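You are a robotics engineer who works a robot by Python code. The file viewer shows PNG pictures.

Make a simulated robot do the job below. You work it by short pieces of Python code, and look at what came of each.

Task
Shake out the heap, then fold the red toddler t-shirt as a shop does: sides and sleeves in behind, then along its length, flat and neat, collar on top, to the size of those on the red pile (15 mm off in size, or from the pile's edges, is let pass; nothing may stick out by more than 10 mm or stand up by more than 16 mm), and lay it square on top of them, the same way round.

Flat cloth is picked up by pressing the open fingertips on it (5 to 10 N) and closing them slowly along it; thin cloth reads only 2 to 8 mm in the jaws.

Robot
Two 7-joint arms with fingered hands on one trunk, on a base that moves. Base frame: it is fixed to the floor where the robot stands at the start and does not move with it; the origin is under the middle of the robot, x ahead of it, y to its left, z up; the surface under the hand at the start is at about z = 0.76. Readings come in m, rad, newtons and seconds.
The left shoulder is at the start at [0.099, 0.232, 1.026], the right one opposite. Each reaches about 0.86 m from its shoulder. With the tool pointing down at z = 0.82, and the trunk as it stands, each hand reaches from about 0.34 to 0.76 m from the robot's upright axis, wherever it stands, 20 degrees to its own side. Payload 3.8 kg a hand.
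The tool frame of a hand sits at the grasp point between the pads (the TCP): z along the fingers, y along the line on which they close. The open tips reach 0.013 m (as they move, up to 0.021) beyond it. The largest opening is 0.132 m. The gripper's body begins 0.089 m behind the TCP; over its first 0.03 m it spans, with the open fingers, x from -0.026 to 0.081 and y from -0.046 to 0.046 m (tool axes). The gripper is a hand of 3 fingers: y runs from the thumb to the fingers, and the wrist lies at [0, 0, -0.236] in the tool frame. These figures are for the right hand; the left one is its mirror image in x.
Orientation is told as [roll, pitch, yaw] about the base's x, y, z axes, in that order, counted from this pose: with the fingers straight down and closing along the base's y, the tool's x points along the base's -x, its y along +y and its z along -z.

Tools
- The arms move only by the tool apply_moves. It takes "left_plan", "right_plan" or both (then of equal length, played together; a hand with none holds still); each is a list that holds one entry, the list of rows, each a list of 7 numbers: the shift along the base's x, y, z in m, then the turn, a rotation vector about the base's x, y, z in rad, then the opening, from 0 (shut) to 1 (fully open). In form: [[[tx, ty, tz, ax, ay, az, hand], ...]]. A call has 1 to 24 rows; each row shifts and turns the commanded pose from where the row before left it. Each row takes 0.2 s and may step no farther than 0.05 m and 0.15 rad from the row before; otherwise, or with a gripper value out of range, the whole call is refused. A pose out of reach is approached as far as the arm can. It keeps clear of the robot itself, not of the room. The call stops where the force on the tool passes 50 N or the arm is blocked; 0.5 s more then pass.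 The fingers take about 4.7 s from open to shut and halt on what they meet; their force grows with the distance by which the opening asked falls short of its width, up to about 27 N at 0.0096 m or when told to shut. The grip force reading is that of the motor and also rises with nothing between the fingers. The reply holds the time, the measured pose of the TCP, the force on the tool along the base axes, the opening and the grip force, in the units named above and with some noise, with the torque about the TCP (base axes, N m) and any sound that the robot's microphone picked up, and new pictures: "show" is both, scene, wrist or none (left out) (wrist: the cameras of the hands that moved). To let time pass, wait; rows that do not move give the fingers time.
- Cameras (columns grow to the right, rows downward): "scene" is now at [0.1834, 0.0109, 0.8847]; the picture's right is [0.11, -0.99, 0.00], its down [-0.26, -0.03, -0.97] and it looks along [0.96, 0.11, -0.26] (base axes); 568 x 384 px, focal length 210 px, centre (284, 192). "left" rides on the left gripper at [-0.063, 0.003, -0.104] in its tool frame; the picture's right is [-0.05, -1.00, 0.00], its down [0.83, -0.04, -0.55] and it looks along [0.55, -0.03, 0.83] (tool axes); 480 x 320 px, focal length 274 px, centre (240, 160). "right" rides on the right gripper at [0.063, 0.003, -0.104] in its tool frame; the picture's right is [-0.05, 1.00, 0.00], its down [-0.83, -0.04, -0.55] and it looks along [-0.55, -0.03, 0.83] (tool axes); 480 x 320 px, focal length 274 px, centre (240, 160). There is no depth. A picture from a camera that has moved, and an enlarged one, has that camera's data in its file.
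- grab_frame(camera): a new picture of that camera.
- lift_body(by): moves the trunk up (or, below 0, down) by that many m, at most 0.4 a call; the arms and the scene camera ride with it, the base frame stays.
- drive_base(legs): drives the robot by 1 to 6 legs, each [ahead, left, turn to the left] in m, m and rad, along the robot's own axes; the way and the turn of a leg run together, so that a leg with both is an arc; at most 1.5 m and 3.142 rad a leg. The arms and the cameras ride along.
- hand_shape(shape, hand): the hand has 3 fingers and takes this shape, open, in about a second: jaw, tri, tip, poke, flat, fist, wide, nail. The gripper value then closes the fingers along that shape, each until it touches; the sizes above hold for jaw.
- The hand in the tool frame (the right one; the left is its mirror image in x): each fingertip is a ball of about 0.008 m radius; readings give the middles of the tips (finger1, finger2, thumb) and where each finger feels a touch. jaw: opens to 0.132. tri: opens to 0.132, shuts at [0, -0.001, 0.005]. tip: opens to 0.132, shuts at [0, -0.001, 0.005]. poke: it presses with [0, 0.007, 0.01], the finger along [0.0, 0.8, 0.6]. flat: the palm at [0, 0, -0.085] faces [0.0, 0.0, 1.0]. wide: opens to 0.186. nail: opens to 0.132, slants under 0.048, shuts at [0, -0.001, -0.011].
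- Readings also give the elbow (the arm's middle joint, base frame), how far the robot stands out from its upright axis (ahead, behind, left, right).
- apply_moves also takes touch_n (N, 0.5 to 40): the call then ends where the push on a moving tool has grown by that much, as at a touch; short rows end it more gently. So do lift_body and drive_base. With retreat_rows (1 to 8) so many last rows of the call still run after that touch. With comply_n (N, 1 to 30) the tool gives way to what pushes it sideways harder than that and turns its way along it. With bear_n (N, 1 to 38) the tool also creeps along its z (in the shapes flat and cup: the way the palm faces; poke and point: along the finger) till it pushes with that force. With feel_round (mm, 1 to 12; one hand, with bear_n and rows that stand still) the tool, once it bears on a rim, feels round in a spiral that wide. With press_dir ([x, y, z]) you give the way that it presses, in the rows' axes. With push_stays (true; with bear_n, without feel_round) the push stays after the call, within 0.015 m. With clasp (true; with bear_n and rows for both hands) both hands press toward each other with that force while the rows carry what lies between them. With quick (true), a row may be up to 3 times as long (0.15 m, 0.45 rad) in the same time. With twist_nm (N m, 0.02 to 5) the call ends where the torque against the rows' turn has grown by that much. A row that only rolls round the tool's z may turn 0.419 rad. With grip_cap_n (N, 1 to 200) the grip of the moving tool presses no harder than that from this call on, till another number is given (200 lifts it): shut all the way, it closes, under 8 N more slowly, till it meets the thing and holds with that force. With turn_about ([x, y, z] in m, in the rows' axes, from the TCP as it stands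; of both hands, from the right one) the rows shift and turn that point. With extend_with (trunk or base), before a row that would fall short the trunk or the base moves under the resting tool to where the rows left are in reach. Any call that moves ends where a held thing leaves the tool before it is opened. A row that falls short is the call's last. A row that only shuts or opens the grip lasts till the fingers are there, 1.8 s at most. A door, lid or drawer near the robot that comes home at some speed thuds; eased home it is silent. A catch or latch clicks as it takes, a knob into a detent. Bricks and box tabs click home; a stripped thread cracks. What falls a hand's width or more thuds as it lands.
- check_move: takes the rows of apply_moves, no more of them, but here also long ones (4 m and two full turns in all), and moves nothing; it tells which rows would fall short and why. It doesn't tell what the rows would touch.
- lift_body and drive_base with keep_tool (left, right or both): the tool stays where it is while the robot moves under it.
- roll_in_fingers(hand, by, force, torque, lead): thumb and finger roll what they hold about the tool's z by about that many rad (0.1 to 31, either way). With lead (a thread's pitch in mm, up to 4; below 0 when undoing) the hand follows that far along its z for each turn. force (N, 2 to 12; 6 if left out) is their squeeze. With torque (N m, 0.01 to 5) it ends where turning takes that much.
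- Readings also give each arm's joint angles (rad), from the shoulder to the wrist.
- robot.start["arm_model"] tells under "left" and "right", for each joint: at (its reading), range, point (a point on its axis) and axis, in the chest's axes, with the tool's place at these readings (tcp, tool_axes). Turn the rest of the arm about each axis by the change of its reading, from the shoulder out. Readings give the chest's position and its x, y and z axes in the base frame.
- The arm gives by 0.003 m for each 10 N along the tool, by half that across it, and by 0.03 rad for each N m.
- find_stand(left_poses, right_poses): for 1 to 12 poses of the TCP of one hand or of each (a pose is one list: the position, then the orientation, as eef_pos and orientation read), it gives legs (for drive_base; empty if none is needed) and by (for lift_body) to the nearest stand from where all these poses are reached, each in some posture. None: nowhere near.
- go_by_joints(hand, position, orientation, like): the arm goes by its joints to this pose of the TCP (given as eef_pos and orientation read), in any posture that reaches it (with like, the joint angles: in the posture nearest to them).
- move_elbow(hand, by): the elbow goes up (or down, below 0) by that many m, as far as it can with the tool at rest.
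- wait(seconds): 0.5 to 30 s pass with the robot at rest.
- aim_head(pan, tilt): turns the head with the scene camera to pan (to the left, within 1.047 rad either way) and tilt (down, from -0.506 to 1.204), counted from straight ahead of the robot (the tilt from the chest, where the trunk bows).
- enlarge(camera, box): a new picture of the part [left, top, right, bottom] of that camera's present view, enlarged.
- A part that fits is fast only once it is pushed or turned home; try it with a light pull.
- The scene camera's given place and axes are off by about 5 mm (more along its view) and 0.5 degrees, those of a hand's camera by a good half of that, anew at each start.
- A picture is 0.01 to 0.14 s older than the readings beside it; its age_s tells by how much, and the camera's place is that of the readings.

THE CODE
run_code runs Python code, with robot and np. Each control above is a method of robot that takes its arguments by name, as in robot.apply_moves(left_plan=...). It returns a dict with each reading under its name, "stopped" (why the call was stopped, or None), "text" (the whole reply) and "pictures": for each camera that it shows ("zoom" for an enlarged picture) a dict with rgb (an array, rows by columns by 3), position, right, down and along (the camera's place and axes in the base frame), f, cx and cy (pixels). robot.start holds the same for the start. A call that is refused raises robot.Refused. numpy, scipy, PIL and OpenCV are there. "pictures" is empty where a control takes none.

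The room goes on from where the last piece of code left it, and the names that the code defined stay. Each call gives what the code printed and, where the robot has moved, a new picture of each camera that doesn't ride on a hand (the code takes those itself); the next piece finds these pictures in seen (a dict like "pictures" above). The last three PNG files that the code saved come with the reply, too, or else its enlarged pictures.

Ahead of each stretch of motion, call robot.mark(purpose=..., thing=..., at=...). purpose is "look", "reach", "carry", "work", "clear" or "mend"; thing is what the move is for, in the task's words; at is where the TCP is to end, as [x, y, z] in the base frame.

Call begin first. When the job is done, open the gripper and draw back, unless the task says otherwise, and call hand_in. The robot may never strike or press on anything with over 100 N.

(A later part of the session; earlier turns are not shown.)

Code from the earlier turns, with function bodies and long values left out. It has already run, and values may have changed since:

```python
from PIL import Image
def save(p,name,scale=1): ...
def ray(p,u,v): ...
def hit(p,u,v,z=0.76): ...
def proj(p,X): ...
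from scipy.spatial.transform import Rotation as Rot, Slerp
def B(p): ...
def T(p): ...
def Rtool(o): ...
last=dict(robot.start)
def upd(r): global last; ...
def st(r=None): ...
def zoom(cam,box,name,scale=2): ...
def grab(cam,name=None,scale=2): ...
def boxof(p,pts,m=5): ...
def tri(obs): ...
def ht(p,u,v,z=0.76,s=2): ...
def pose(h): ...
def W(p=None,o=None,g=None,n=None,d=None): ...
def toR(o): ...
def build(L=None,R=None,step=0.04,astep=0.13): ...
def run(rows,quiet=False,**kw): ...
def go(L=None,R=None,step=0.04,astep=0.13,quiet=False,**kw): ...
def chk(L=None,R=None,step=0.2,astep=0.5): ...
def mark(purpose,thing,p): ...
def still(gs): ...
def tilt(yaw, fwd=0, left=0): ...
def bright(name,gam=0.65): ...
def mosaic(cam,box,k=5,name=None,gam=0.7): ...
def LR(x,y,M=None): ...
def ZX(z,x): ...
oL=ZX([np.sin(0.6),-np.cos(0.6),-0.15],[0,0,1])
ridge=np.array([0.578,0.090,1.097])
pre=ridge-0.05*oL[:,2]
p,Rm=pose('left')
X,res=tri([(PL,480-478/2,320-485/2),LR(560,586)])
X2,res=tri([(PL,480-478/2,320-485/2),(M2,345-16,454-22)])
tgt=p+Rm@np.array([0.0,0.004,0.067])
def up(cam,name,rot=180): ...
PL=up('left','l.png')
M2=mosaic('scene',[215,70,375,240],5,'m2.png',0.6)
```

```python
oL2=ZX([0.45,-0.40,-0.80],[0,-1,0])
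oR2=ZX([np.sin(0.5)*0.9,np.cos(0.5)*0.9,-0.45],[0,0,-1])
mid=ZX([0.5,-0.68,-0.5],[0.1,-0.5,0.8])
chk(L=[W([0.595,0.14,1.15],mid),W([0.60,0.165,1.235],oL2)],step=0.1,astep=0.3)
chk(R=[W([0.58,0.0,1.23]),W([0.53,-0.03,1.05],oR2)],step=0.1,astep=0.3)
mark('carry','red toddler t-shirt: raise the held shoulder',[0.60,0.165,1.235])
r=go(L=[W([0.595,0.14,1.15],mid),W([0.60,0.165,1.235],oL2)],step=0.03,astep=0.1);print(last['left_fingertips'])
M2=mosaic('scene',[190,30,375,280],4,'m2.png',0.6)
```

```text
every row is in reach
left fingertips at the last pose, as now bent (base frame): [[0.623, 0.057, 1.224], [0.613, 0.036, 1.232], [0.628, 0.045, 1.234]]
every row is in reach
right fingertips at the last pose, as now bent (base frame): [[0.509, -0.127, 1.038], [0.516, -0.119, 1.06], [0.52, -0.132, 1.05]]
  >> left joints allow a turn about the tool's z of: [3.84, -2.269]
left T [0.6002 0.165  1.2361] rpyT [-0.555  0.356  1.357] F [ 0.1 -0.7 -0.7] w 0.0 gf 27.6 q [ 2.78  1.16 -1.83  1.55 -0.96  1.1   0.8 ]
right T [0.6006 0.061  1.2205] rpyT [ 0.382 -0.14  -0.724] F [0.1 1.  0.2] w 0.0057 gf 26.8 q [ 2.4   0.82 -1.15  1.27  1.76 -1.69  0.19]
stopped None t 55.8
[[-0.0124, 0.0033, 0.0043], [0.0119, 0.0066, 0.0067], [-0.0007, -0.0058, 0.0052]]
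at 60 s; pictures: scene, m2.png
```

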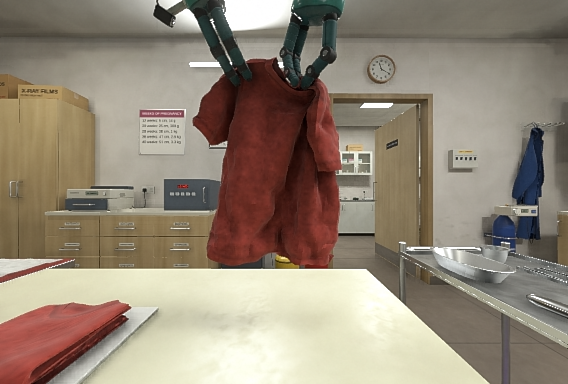

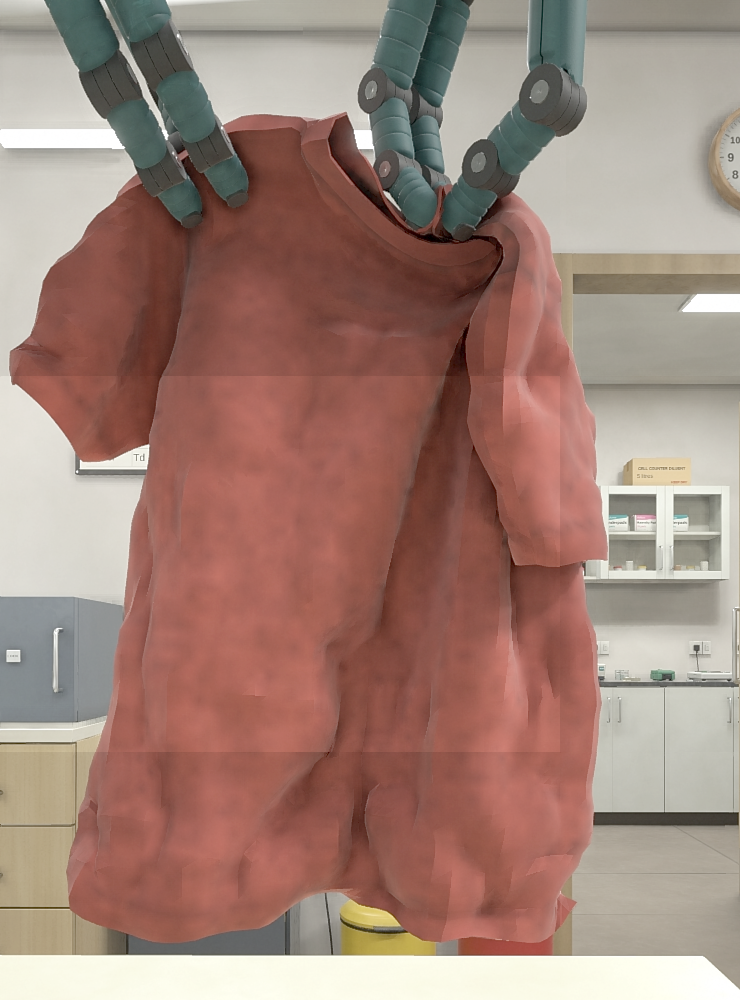

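```python
mark('reach','red toddler t-shirt: its other shoulder',[0.53,-0.03,1.05])
r=run({'right':still([0.2])},quiet=True)
r=go(R=[W([0.585,0.0,1.235],None,0.36,n=3),W([0.55,-0.04,1.15],tilt(0.5,0.5,0.5)),W([0.53,-0.02,1.06],oR2)],astep=0.12)
print(last['left_fingertips'])
M2=mosaic('scene',[190,50,350,300],4,'m2.png',0.6)
PR=up('right','r.png')
```

```text
>> right joints allow a turn about the tool's z of: [2.793, -3.142]
  >> right joints allow a turn about the tool's z of: [5.585, -1.222]
left T [0.6001 0.1651 1.2355] rpyT [-0.553  0.356  1.357] F [-0.2  0.1 -0.5] w 0.0 gf 27.0 q [ 2.78  1.16 -1.84  1.56 -0.96  1.1   0.8 ]
right T [ 0.5303 -0.0198  1.061 ] rpyT [ 0.012 -1.107  1.066] F [0.2 0.2 0.3] w 0.0473 gf 0.1 q [ 1.41  1.6  -0.84  2.22  1.9  -0.48 -1.74]
stopped None t 65.9
[[-0.0124, 0.0033, 0.0043], [0.0119, 0.0066, 0.0067], [-0.0007, -0.0058, 0.0052]]
at 68 s; pictures: scene, m2.png, r.png
```

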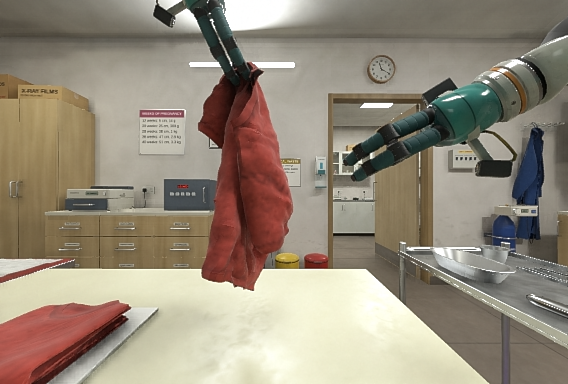

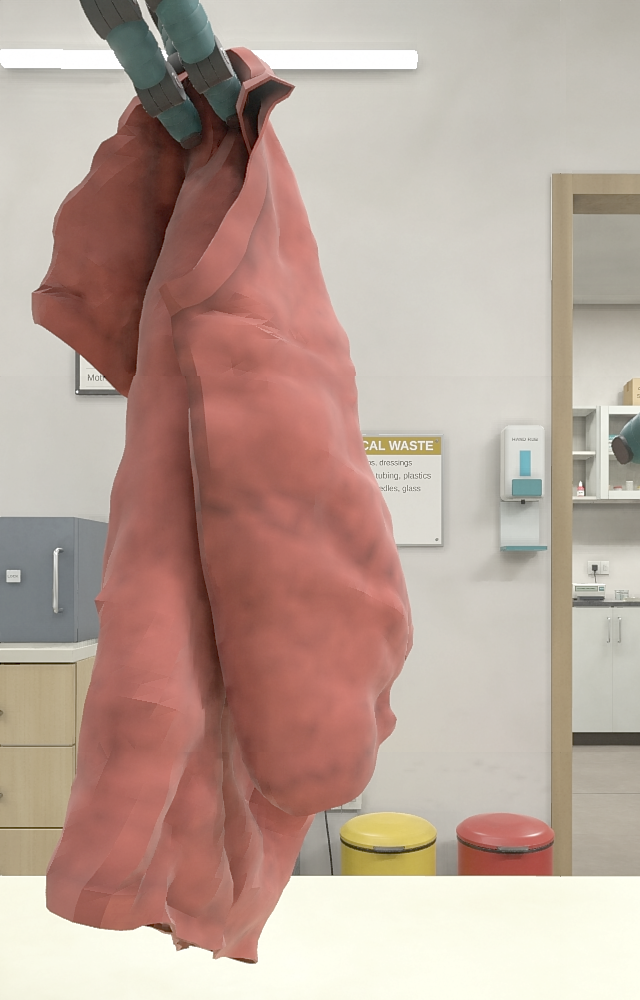

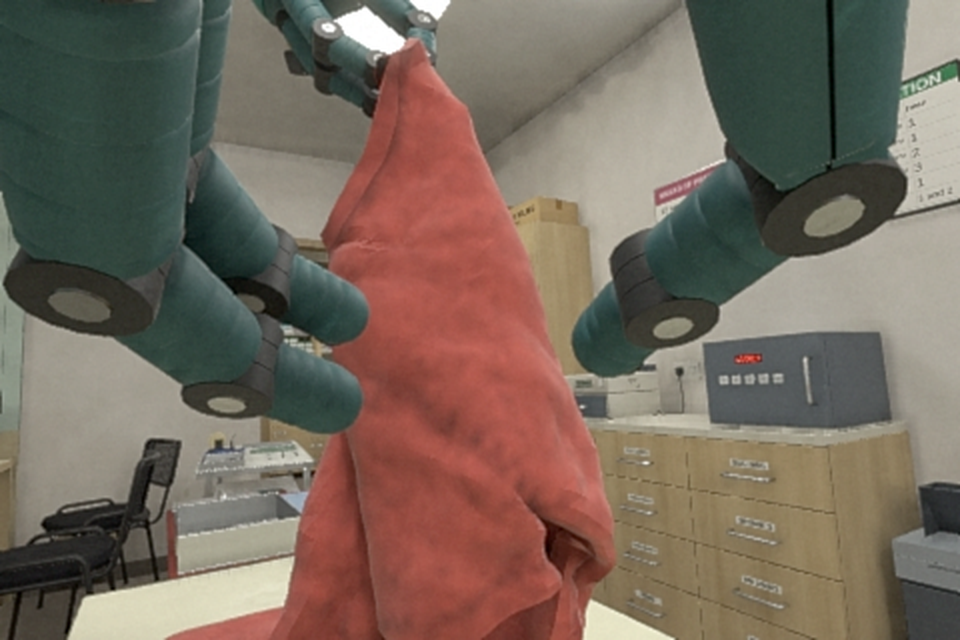

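```python
def Rz(a): return Rot.from_euler('z',a).as_matrix()
oL3=Rz(1.35)@oL2
rr=chk(L=[W([0.61,0.165,1.25],oL3)],step=0.1,astep=0.3)
if 'every row' in rr['text']:
    mark('work','red toddler t-shirt: turn the free shoulder to the right hand',[0.61,0.165,1.25])
    r=go(L=[W([0.61,0.165,1.25],oL3)],astep=0.1)
    r=upd(robot.wait(seconds=0.6))
    M2=mosaic('scene',[190,40,350,290],4,'m2.png',0.6)
    PR=up('right','r.png')
```

```text
every row is in reach
left fingertips at the last pose, as now bent (base frame): [[0.623, 0.052, 1.24], [0.64, 0.037, 1.246], [0.635, 0.053, 1.249]]
  >> left joints allow a turn about the tool's z of: [5.061, -0.873]
left T [0.61   0.166  1.2498] rpyT [-0.553  0.354  2.712] F [-0.5  0.3 -0.2] w 0.0 gf 27.0 q [ 2.72  0.69 -1.68  1.21 -1.45  1.8   2.18]
right T [ 0.5306 -0.02    1.0605] rpyT [ 0.014 -1.105  1.064] F [-0.   0.2  0.1] w 0.0473 gf 0.1 q [ 1.4   1.6  -0.84  2.22  1.89 -0.48 -1.74]
stopped None t 70.8
at 72 s; pictures: scene, m2.png, r.png
```

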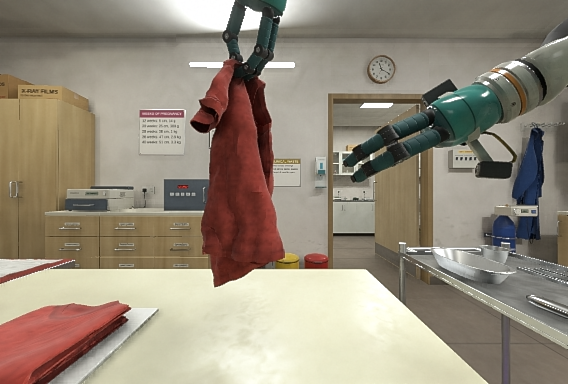

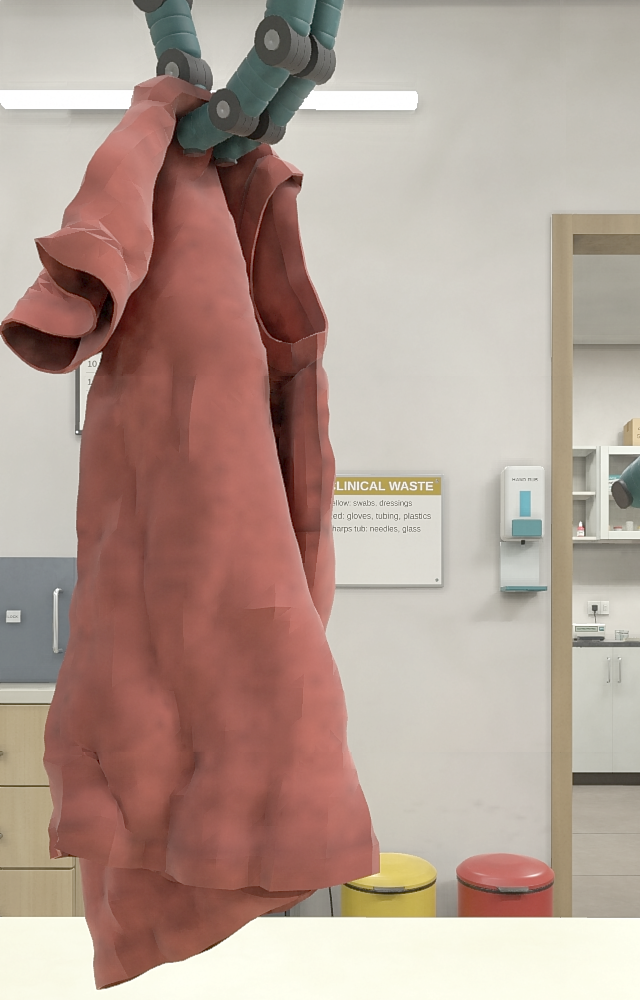

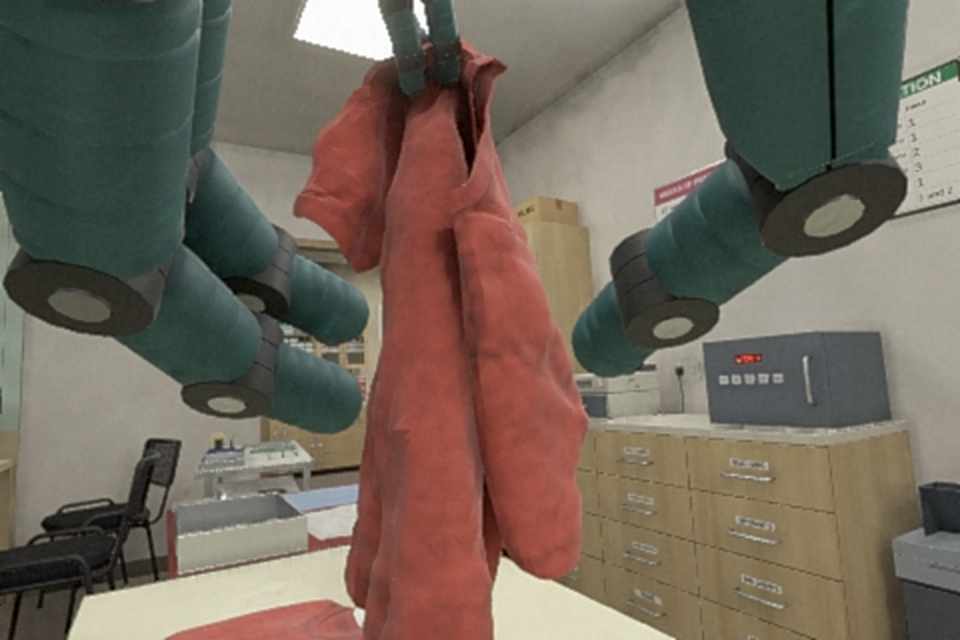

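```python
oL4=Rz(0.45)@oL3
rr=chk(L=[W([0.60,0.165,1.25],oL4)],step=0.1,astep=0.3)
if 'every row' in rr['text']:
    r=go(L=[W([0.60,0.165,1.25],oL4)],astep=0.08)
    r=upd(robot.wait(seconds=0.6))
    M2=mosaic('scene',[215,70,305,230],6,'m2.png',0.6)
    MR=mosaic('right',[180,60,290,260],5,'m1.png',0.7);Image.open('m1.png').rotate(180).save('m1.png')
```

```text
every row is in reach
left fingertips at the last pose, as now bent (base frame): [[0.612, 0.05, 1.239], [0.634, 0.045, 1.247], [0.622, 0.055, 1.248]]
  >> left joints allow a turn about the tool's z of: [5.411, -0.524]
left T [0.5996 0.164  1.2496] rpyT [-0.547  0.354 -3.115] F [ 0.4  0.7 -0.2] w 0.0 gf 27.6 q [ 2.71  0.46 -1.75  0.84 -1.41  2.02  2.4 ]
right T [ 0.5305 -0.0204  1.0602] rpyT [ 0.014 -1.105  1.064] F [0.1 0.2 0. ] w 0.0473 gf 0.0 q [ 1.4   1.6  -0.84  2.22  1.89 -0.48 -1.74]
stopped None t 73.3
at 74 s; pictures: scene, m2.png, m1.png
```

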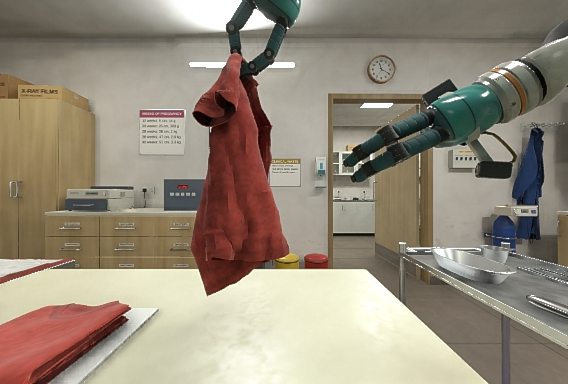

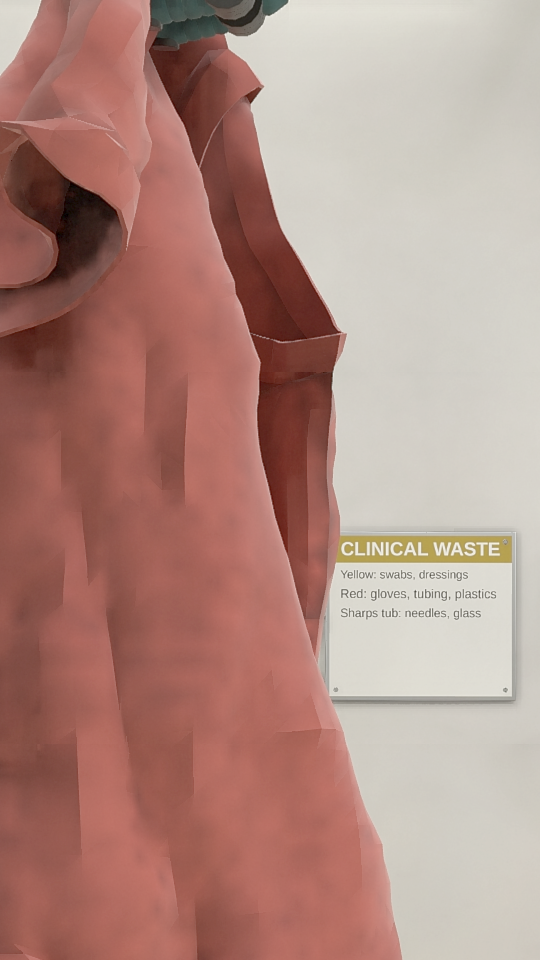

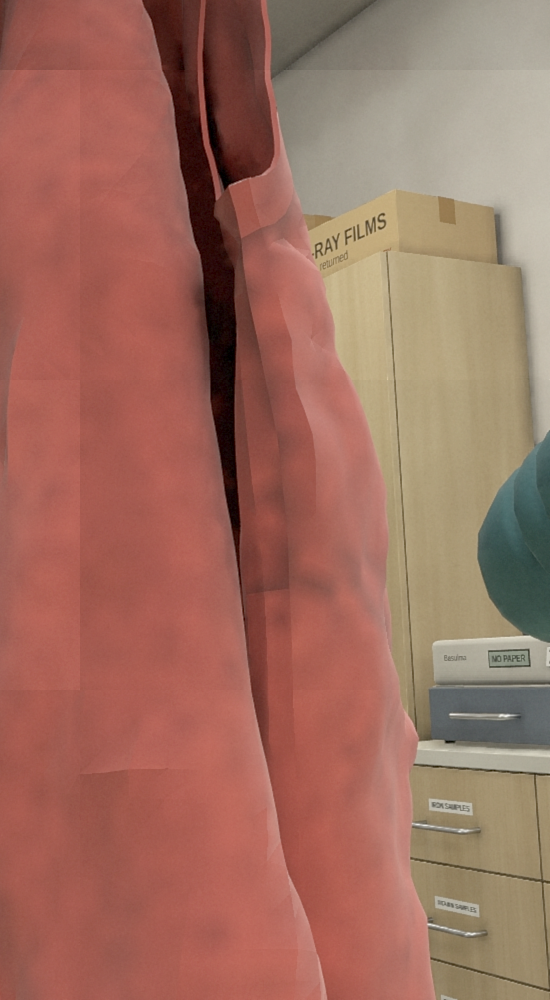

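```python
def SC(M,x,y):
    k=M['f']/209.5;return (M,x-3.0*k,y-4.0*k)
print('neck',tri([SC(M2,325,338),LR(228,185,MR)]))
print('neck R',tri([SC(M2,345,333),LR(262,176,MR)]))
print('seam',tri([SC(M2,318,647),LR(275,592,MR)]))
print('fold crease',tri([SC(M2,335,730),LR(165,768,MR)]), tri([SC(M2,255,735),LR(82,773,MR)]))
print('fold edge',tri([SC(M2,300,600),LR(235,600,MR)]))
print(T(MR['position']),T(MR['along']))
```

```text
neck (array([0.6099, 0.1176, 1.149 ]), array([0.0031, 0.0031]))
neck R (array([0.615 , 0.1121, 1.151 ]), array([0.002, 0.002]))
seam (array([0.6179, 0.1209, 1.0599]), array([0.0059, 0.0059]))
fold crease (array([0.5867, 0.1137, 1.0301]), array([0.0021, 0.0021])) (array([0.5785, 0.1351, 1.0287]), array([0.0024, 0.0024]))
fold edge (array([0.6102, 0.1257, 1.066 ]), array([0.0014, 0.0014]))
[ 0.4699 -0.1261  1.0502] [0.4965 0.8594 0.1217]
at 74 s; pictures: none, as the robot has not moved
```

```python
oR=ZX([np.sin(0.5),np.cos(0.5),-0.15],[0,0,-1])
ridge=np.array([0.618,0.117,1.076])
mark('reach','red toddler t-shirt: its other shoulder',ridge+0.017*oR[:,2])
r=go(R=[W(ridge-0.04*oR[:,2],oR,0.30)],step=0.03,astep=0.1)
PR=up('right','r.png')
p,Rm=pose('right');print([np.array([960,640])-2*proj(PR,B(p+Rm[:,2]*d)) for d in (0,0.02,0.04,0.06)])
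MR2=mosaic('right',[180,20,300,220],4,'m1.png',0.7);Image.open('m1.png').rotate(180).save('m1.png')
```

```text
>> right joints allow a turn about the tool's z of: [5.411, -4.538]
left T [0.5997 0.1642 1.2501] rpyT [-0.547  0.356 -3.117] F [-0.1  0.2 -0.6] w 0.0 gf 27.5 q [ 2.72  0.46 -1.75  0.84 -1.41  2.02  2.4 ]
right T [0.5985 0.0822 1.082 ] rpyT [-0.016 -1.419  1.084] F [0. 0. 0.] w 0.0399 gf 0.0 q [ 1.45  1.2  -0.92  2.04  1.23 -0.27 -1.27]
stopped None t 75.9
[array([477.8223, 341.4653]), array([478.0329, 382.5215]), array([478.1987, 414.8176]), array([478.3324, 440.887 ])]
at 76 s; pictures: scene, r.png, m1.png
```

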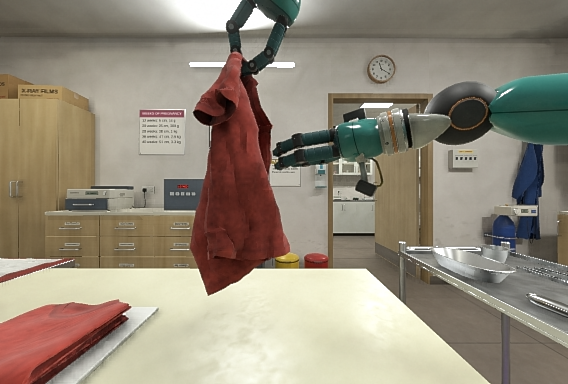

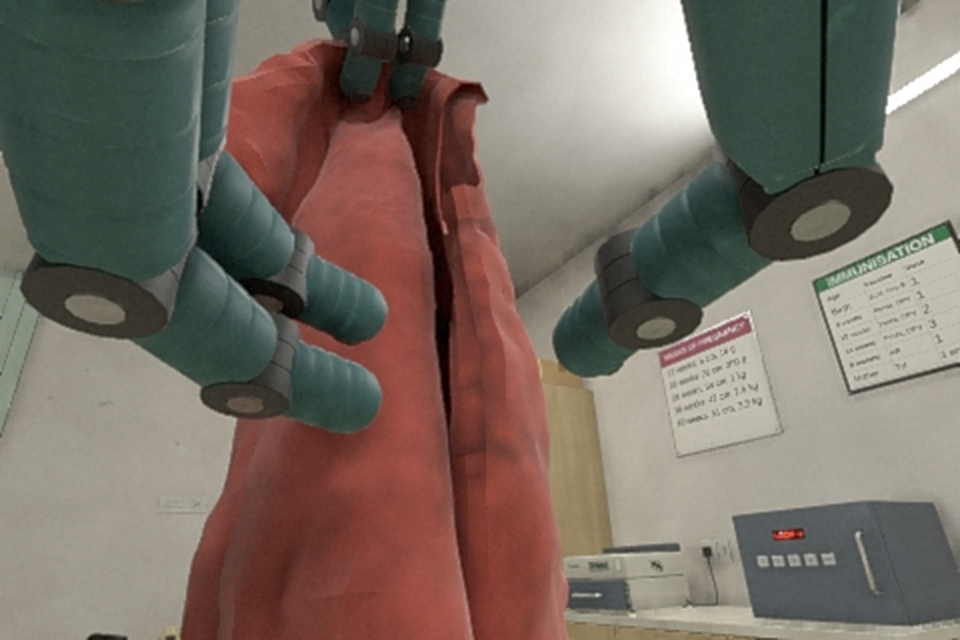

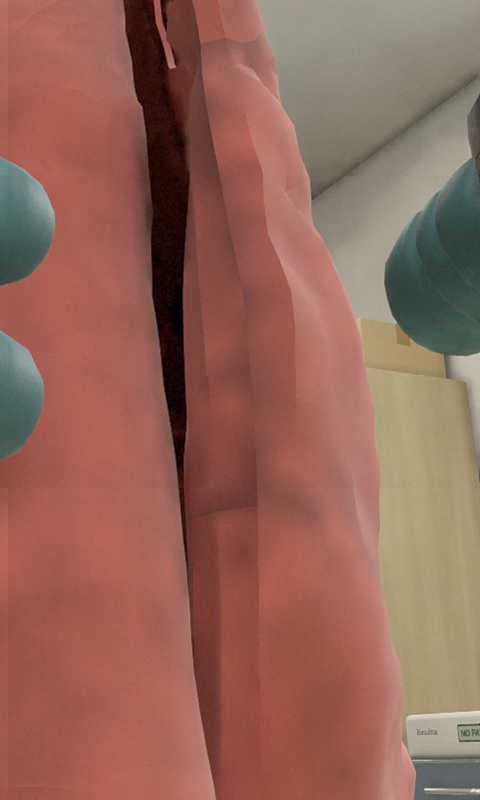

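```python
X,res=tri([LR(288,590,MR),LR(257,507,MR2)]);print(X,res,(X-p)@Rm)
X2,res=tri([LR(240,235,MR),LR(200,40,MR2)]);print(X2,res,(X2-p)@Rm)
X3,res=tri([SC(M2,318,647),LR(250,507,MR2)]);print(X3,res,(X3-p)@Rm)
d=0.5*(((X-p)@Rm)[2]+((X3-p)@Rm)[2])
tgt=p+Rm@np.array([0.0,-0.011,min(d,0.048)+0.017]);print(d,tgt)
r=go(R=[W(p+Rm@np.array([0.0,-0.011,0.02]),None,0.27),W(tgt)],step=0.015)
PR=up('right','r.png')
M2=mosaic('scene',[215,100,325,190],6,'m2.png',0.6)
```

```text
[0.6223 0.122  1.0663] [0.0008 0.0008] [ 0.0085 -0.0016  0.0481]
[0.613  0.1173 1.1417] [0.0013 0.0013] [-0.0647  0.0041  0.0282]
[0.6208 0.1202 1.06  ] [0.0059 0.0059] [ 0.0151 -0.0012  0.0468]
0.04746927892214473 [0.6389 0.1328 1.0723]
  >> right joints allow a turn about the tool's z of: [5.411, -4.712]
left T [0.5999 0.1645 1.2499] rpyT [-0.547  0.356 -3.117] F [ 0.1  0.4 -0.4] w 0.0 gf 27.2 q [ 2.72  0.46 -1.75  0.84 -1.41  2.02  2.4 ]
right T [0.6396 0.1328 1.0725] rpyT [-0.012 -1.417  1.078] F [0.1 0.3 0. ] w 0.0351 gf 0.1 q [ 1.53  1.   -0.97  1.85  1.19 -0.3  -1.3 ]
stopped None t 77.8
at 80 s; pictures: scene, r.png, m2.png
```

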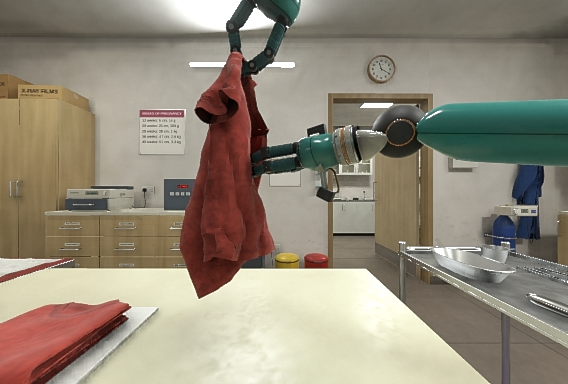

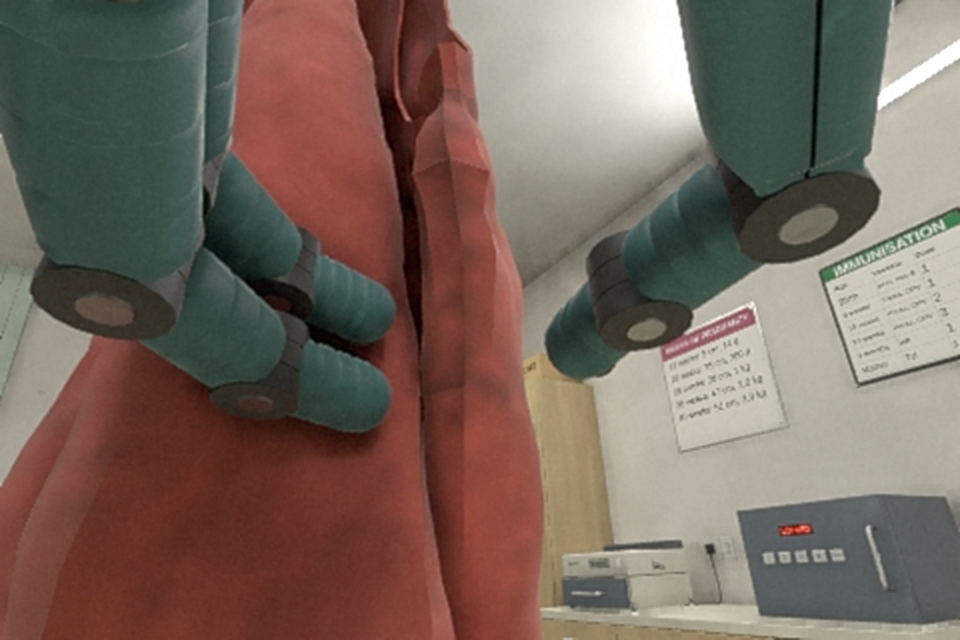

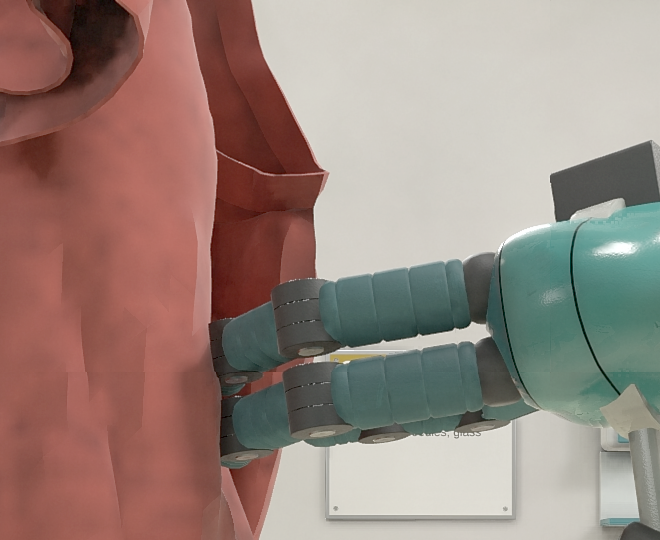

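```python
p,Rm=pose('right')
def UP(P_,x,y): return (P_,480-x/2,320-y/2)
X,res=tri([UP(PR,450,163),SC(M2,313,207)]);print('band',X,res,(X-p)@Rm)
X,res=tri([UP(PR,443,75),SC(M2,318,175)]);print('neck',X,res,(X-p)@Rm)
for zz in (1.06,1.066,1.072):
    X=T(hit(*UP(PR,463,388),zz));print(zz,X,(X-p)@Rm)
MR3=mosaic('right',[180,40,330,320],4,'m1.png',0.7);Image.open('m1.png').rotate(180).save('m1.png')
```

```text
band [0.6335 0.1291 1.1293] [0.0083 0.0083] [-0.0552  0.0035 -0.0148]
neck [0.6283 0.1233 1.1431] [0.0019 0.0019] [-0.0677  0.0052 -0.0245]
1.06 [0.6333 0.1293 1.06  ] [ 0.0133  0.0038 -0.0042]
1.066 [0.6421 0.1455 1.066 ] [0.0045 0.004  0.0132]
1.072 [0.6509 0.1618 1.072 ] [-0.0042  0.0042  0.0306]
at 80 s; pictures: m1.png
```

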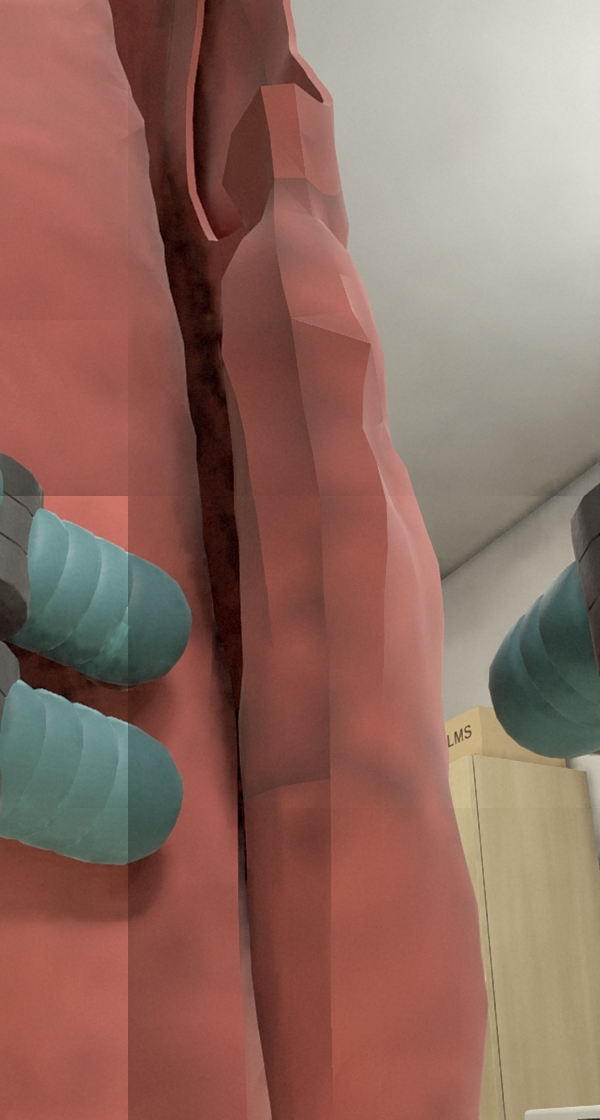

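```python
p0=np.array([0.5985,0.0822,1.082]);Rg=oR
def Q(y,d,z):
    q=p0+Rg@np.array([0,y,d]);q[2]=z;return q
mark('mend','red toddler t-shirt: its other shoulder',Q(-0.017,0.066,1.076))
r=go(R=[W(Q(-0.013,0.028,1.08),Rg),W(Q(-0.017,0.018,1.125)),W(Q(-0.017,0.05,1.112),n=3)],step=0.02)
PR=up('right','r1.png')
r=go(R=[W(Q(-0.018,0.067,1.076),n=5)],step=0.02)
PR=up('right','r.png')
M2=mosaic('scene',[215,100,325,190],6,'m2.png',0.6)
```

```text
>> right joints allow a turn about the tool's z of: [5.411, -4.712]
left T [0.6    0.1646 1.2498] rpyT [-0.547  0.356 -3.117] F [ 0.1  0.4 -0.4] w 0.0 gf 26.8 q [ 2.72  0.46 -1.75  0.84 -1.41  2.02  2.4 ]
right T [0.637  0.1178 1.1114] rpyT [-0.033 -1.427  1.108] F [ 0.1 -0.1  0. ] w 0.0351 gf 0.0 q [ 1.62  1.09 -1.    1.87  1.37 -0.28 -1.38]
stopped None t 81.8
  >> right joints allow a turn about the tool's z of: [5.411, -4.887]
left T [0.5999 0.1645 1.2499] rpyT [-0.547  0.356 -3.117] F [ 0.1  0.3 -0.4] w 0.0 gf 27.2 q [ 2.72  0.46 -1.75  0.84 -1.41  2.02  2.4 ]
right T [0.6456 0.1313 1.0757] rpyT [-0.03  -1.429  1.105] F [0.2 0.  0.2] w 0.0351 gf 0.2 q [ 1.57  1.02 -1.02  1.82  1.28 -0.25 -1.37]
stopped None t 84.3
at 85 s; pictures: scene, r1.png, r.png, m2.png
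```

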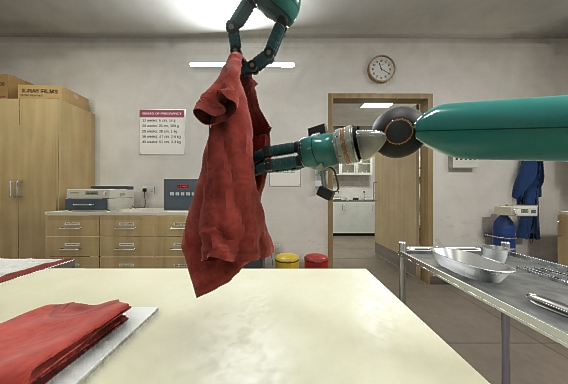

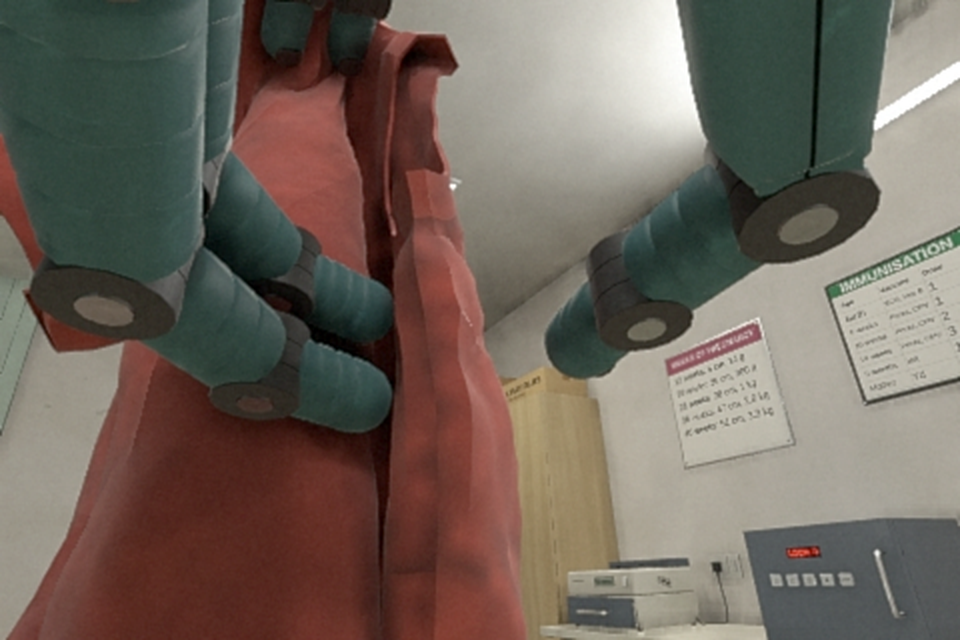

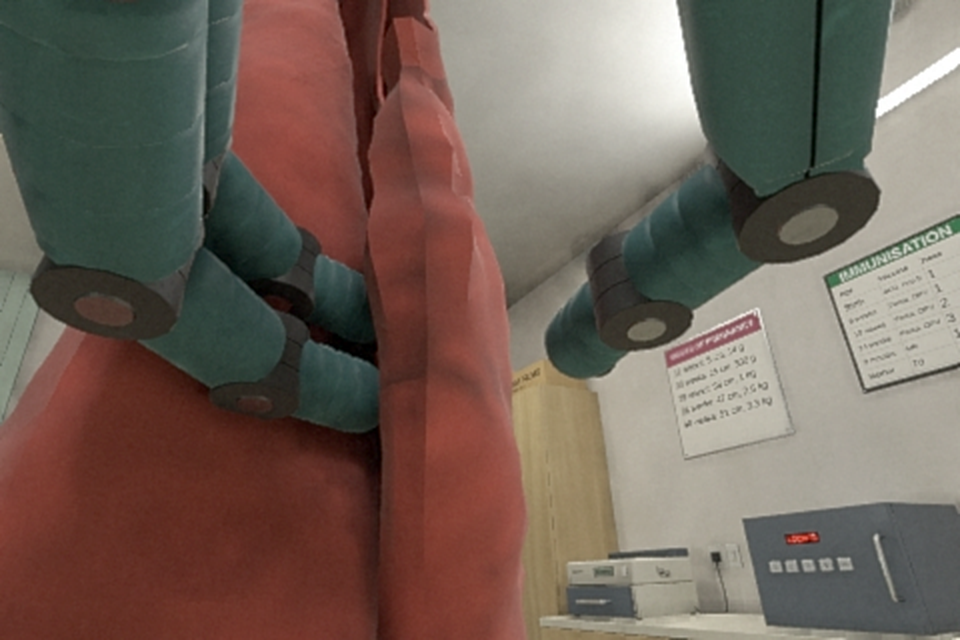

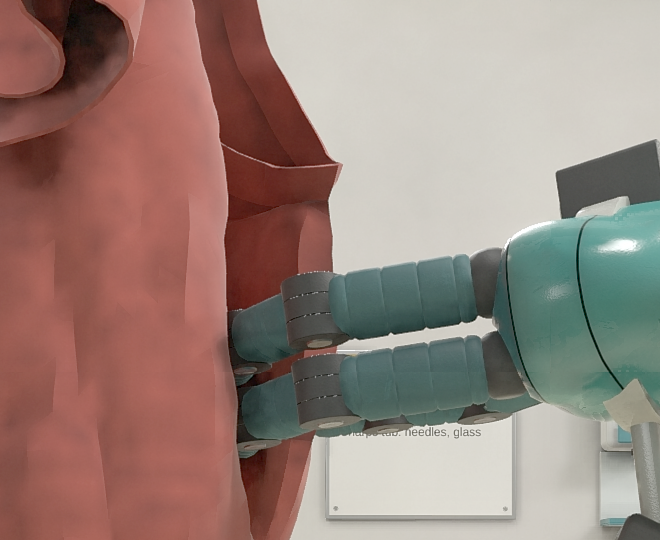

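```python
p,Rm=pose('right')
mark('work','red toddler t-shirt: grip its other shoulder',p+Rm@np.array([0,0.006,0.002]))
r=go(R=[W(p+Rm@np.array([0,0.006,0.002]),None,0.0,n=5),W(n=1)],quiet=True)
r=run({'right':still([0.0])});print(last['right_fingertips'])
PR=up('right','r.png')
```

```text
>> right joints allow a turn about the tool's z of: [5.411, -4.712]
  >> right joints allow a turn about the tool's z of: [5.411, -4.712]
left T [0.5999 0.1646 1.2498] rpyT [-0.547  0.356 -3.117] F [ 0.1  0.4 -0.4] w 0.0 gf 26.6 q [ 2.72  0.46 -1.75  0.84 -1.41  2.02  2.4 ]
right T [0.6415 0.1363 1.0754] rpyT [-0.03  -1.429  1.105] F [0.4 0.1 0.3] w 0.0 gf 26.6 q [ 1.55  1.   -0.99  1.83  1.22 -0.27 -1.32]
stopped None t 87.2
[[0.0126, 0.0048, 0.006], [-0.0115, 0.0064, 0.006], [0.0001, -0.0053, 0.0054]]
at 88 s; pictures: scene, r.png
```

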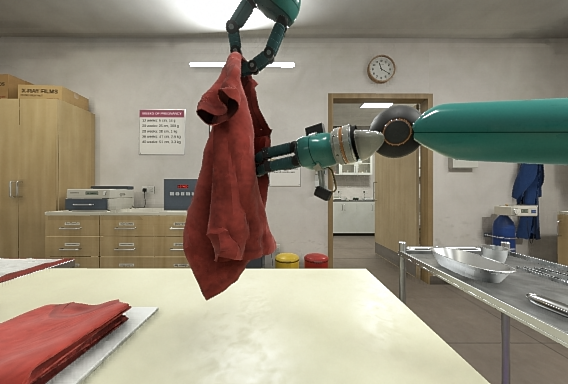

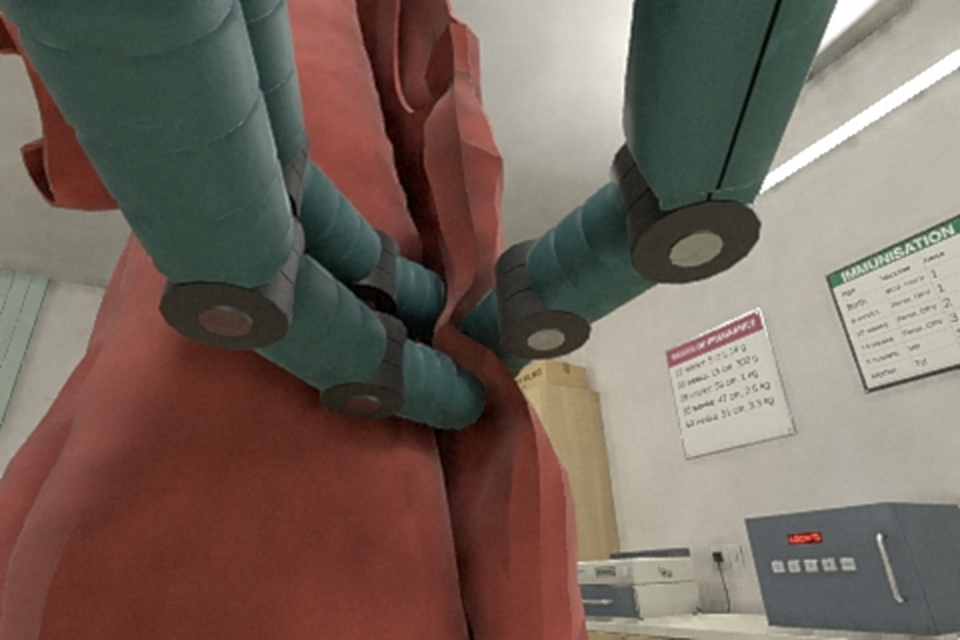

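```python
oLh=ZX([0.45,-0.22,-0.86],[0,-1,0]);oRh=ZX([0.45,0.22,-0.86],[0,-1,0])
def mix(A,Bm,s): return Slerp([0,1],Rot.from_matrix([A,Bm]))(s).as_matrix()
pl,Rl=pose('left');pr,Rr=pose('right')
Lw=[W([0.61,0.18,1.235],mix(Rl,oLh,0.55)),W([0.62,0.19,1.21],oLh)]
Rw=[W([0.635,0.06,1.115],mix(Rr,oRh,0.5)),W([0.62,0.0,1.21],oRh)]
rr=chk(L=Lw,R=Rw,step=0.1,astep=0.3)
if 'fall short' not in rr['text']:
    mark('work','red toddler t-shirt: spread it by the shoulders',[0.62,0.0,1.21])
    r=go(L=Lw,R=Rw,step=0.03,astep=0.12);print(last['left_fingertips'],last['right_fingertips'])
    M2=mosaic('scene',[170,50,400,290],4,'m2.png',0.6)
```

```text
every row is in reach
left fingertips at the last pose, as now bent (base frame): [[0.647, 0.08, 1.201], [0.639, 0.057, 1.205], [0.651, 0.067, 1.208]]
right fingertips at the last pose, as now bent (base frame): [[0.607, -0.127, 1.201], [0.606, -0.104, 1.204], [0.615, -0.117, 1.208]]
  >> left joints allow a turn about the tool's z of: [3.84, -2.094] | right joints allow a turn about the tool's z of: [5.236, -0.698]
left T [0.6204 0.1902 1.211 ] rpyT [-0.496  0.199  1.459] F [-0.2 -0.   0.2] w 0.0 gf 27.1 q [ 2.49  1.11 -1.44  1.49 -1.28  1.42  0.92]
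right T [ 0.6201 -0.0008  1.2112] rpyT [-0.489 -0.195  1.675] F [ 0.5  0.2 -0.4] w 0.0 gf 26.8 q [ 2.36  1.04 -1.21  1.47  1.74 -1.54 -2.17]
stopped None t 91.4
[[-0.0116, 0.0032, 0.0053], [0.0123, 0.0064, 0.0061], [-0.0001, -0.0049, 0.0047]] [[0.0119, 0.0023, 0.0037], [-0.0115, 0.0064, 0.006], [0.0001, -0.0053, 0.0054]]
at 93 s; pictures: scene, m2.png
```

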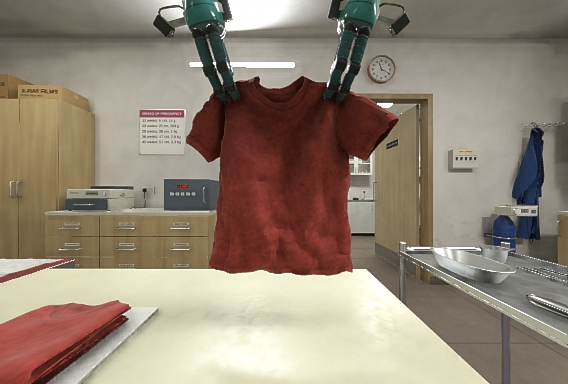

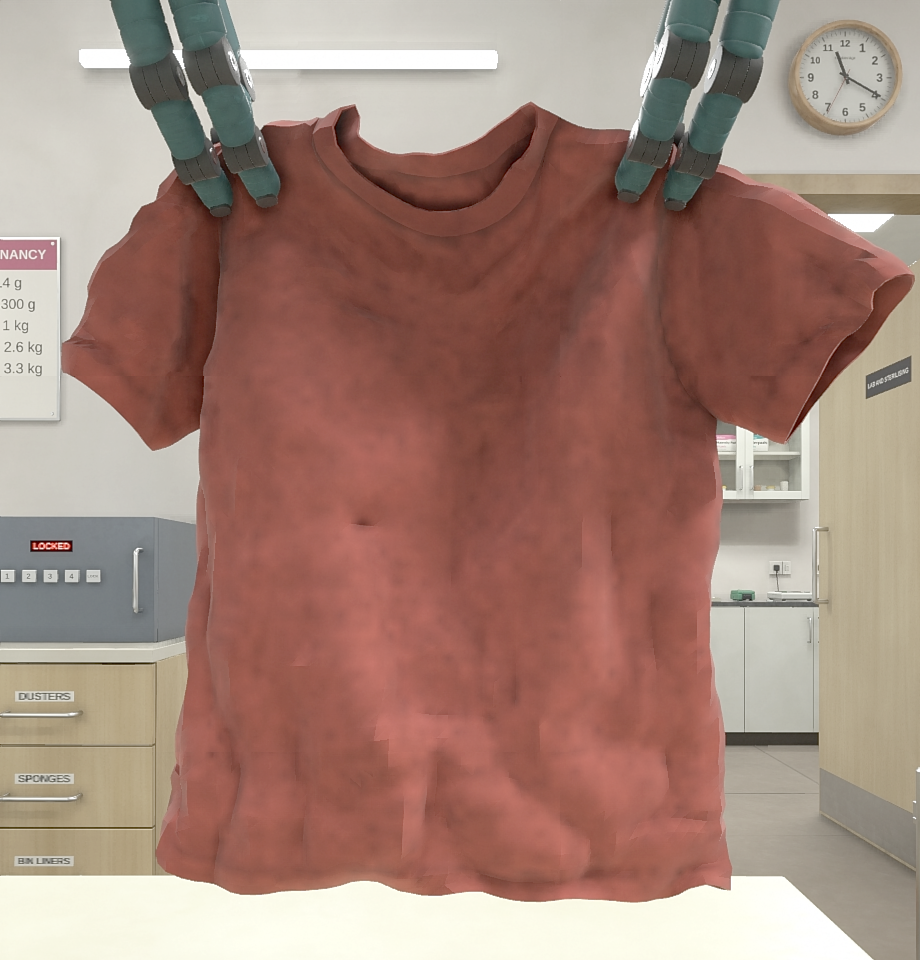

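```python
def onN(M,x,y,n):
    M,u,v=SC(M,x,y);d=T(ray(M,u,v));o=T(M['position']);return o+d*(n-o[0])/d[0]
for k,(x,y) in dict(neckL=(353,103),neckR=(531,102),hemL=(158,865),hemR=(731,888),hemC=(450,893),armL=(200,430),armR=(717,420),cuffRt=(912,277),cuffRb=(786,442),cuffLt=(62,345),cuffLb=(153,449),waistL=(190,650),waistR=(712,650)).items(): print(k,onN(M2,x,y,0.62))
PL=up('left','l.png',0);PR=up('right','r.png',0)
def HO(f,s): return ZX([np.sin(f),s*0.2,-np.cos(f)],[0,-1,0])
for nend,f in((0.38,0.8),(0.40,0.6),(0.42,0.8),(0.45,0.8)):
    chk(L=[W([0.79,0.198,1.12],HO(0.6,-1)),W([nend,0.198,0.79],HO(f,-1))],R=[W([0.79,-0.008,1.12],HO(0.6,1)),W([nend,-0.008,0.79],HO(f,1))],step=0.06,astep=0.3);print()
```

```text
neckL [0.62   0.1392 1.2412]
neckR [0.62   0.0571 1.2419]
hemL [0.62  0.229 0.89 ]
hemR [ 0.62   -0.0353  0.879 ]
hemC [0.62   0.0945 0.8769]
armL [0.62   0.2097 1.0904]
armR [ 0.62   -0.0288  1.0952]
cuffRt [ 0.62   -0.1191  1.1614]
cuffRb [ 0.62   -0.0608  1.0851]
cuffLt [0.62   0.2731 1.1294]
cuffLb [0.62   0.2313 1.0816]
waistL [0.62   0.2143 0.989 ]
waistR [ 0.62   -0.0265  0.989 ]
left hand would fall short: row 11, 12, 13 (row 11: joint 4, 5 at its end (1 is at the shoulder); short by 0.02 m and 0.0 rad; the last pose is in reach with the trunk moved by 0.05 m; with extend_with the robot looks for a place from which the rows are in reach)
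right hand would fall short: row 11, 12, 13 (row 11: joint 4 at its end (1 is at the shoulder); short by 0.006 m and 0.0 rad; the last pose is in reach with the trunk moved by 0.05 m; with extend_with the robot looks for a place from which the rows are in reach)
left fingertips at the last pose, as now bent (base frame): [[0.416, 0.133, 0.781], [0.407, 0.11, 0.783], [0.417, 0.121, 0.789]]
right fingertips at the last pose, as now bent (base frame): [[0.373, -0.09, 0.782], [0.372, -0.066, 0.782], [0.379, -0.079, 0.79]]

left hand would fall short: row 12, 13 (row 12: joint 3, 4, 5 at its end (1 is at the shoulder); short by 0.016 m and 0.0 rad; the last pose is in reach with the trunk moved by 0.05 m; with extend_with the robot looks for a place from which the rows are in reach)
right hand would fall short: row 13 (row 13: the arm would meet the robot's body; short by 0.045 m and 0.0 rad; the last pose is in reach with the trunk moved by 0.05 m; with extend_with the robot looks for a place from which the rows are in reach)
left fingertips at the last pose, as now bent (base frame): [[0.434, 0.129, 0.781], [0.424, 0.107, 0.783], [0.436, 0.117, 0.788]]
right fingertips at the last pose, as now bent (base frame): [[0.39, -0.093, 0.782], [0.39, -0.069, 0.783], [0.398, -0.083, 0.788]]

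left hand would fall short: row 12, 13 (row 12: joint 4, 5 at its end (1 is at the shoulder); short by 0.027 m and 0.017 rad; the last pose is in reach with the trunk moved by 0.05 m; with extend_with the robot looks for a place from which the rows are in reach)
right hand would fall short: row 13 (row 13: joint 3, 4 at its end (1 is at the shoulder); short by 0.046 m and 0.017 rad; the last pose is in reach with the trunk moved by 0.05 m; with extend_with the robot looks for a place from which the rows are in reach)
left fingertips at the last pose, as now bent (base frame): [[0.455, 0.125, 0.781], [0.445, 0.103, 0.783], [0.456, 0.113, 0.789]]
right fingertips at the last pose, as now bent (base frame): [[0.412, -0.097, 0.782], [0.411, -0.073, 0.782], [0.418, -0.086, 0.79]]

left hand would fall short: row 12 (row 12: joint 4, 5 at its end (1 is at the shoulder); short by 0.048 m and 0.035 rad; another posture of the arm reaches the last pose; with extend_with the robot looks for a place from which the rows are in reach)
left fingertips at the last pose, as now bent (base frame): [[0.485, 0.119, 0.781], [0.475, 0.097, 0.782], [0.486, 0.107, 0.789]]
right fingertips at the last pose, as now bent (base frame): [[0.442, -0.103, 0.782], [0.441, -0.079, 0.782], [0.448, -0.093, 0.79]]
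at 93 s; pictures: scene, l.png, r.png
```

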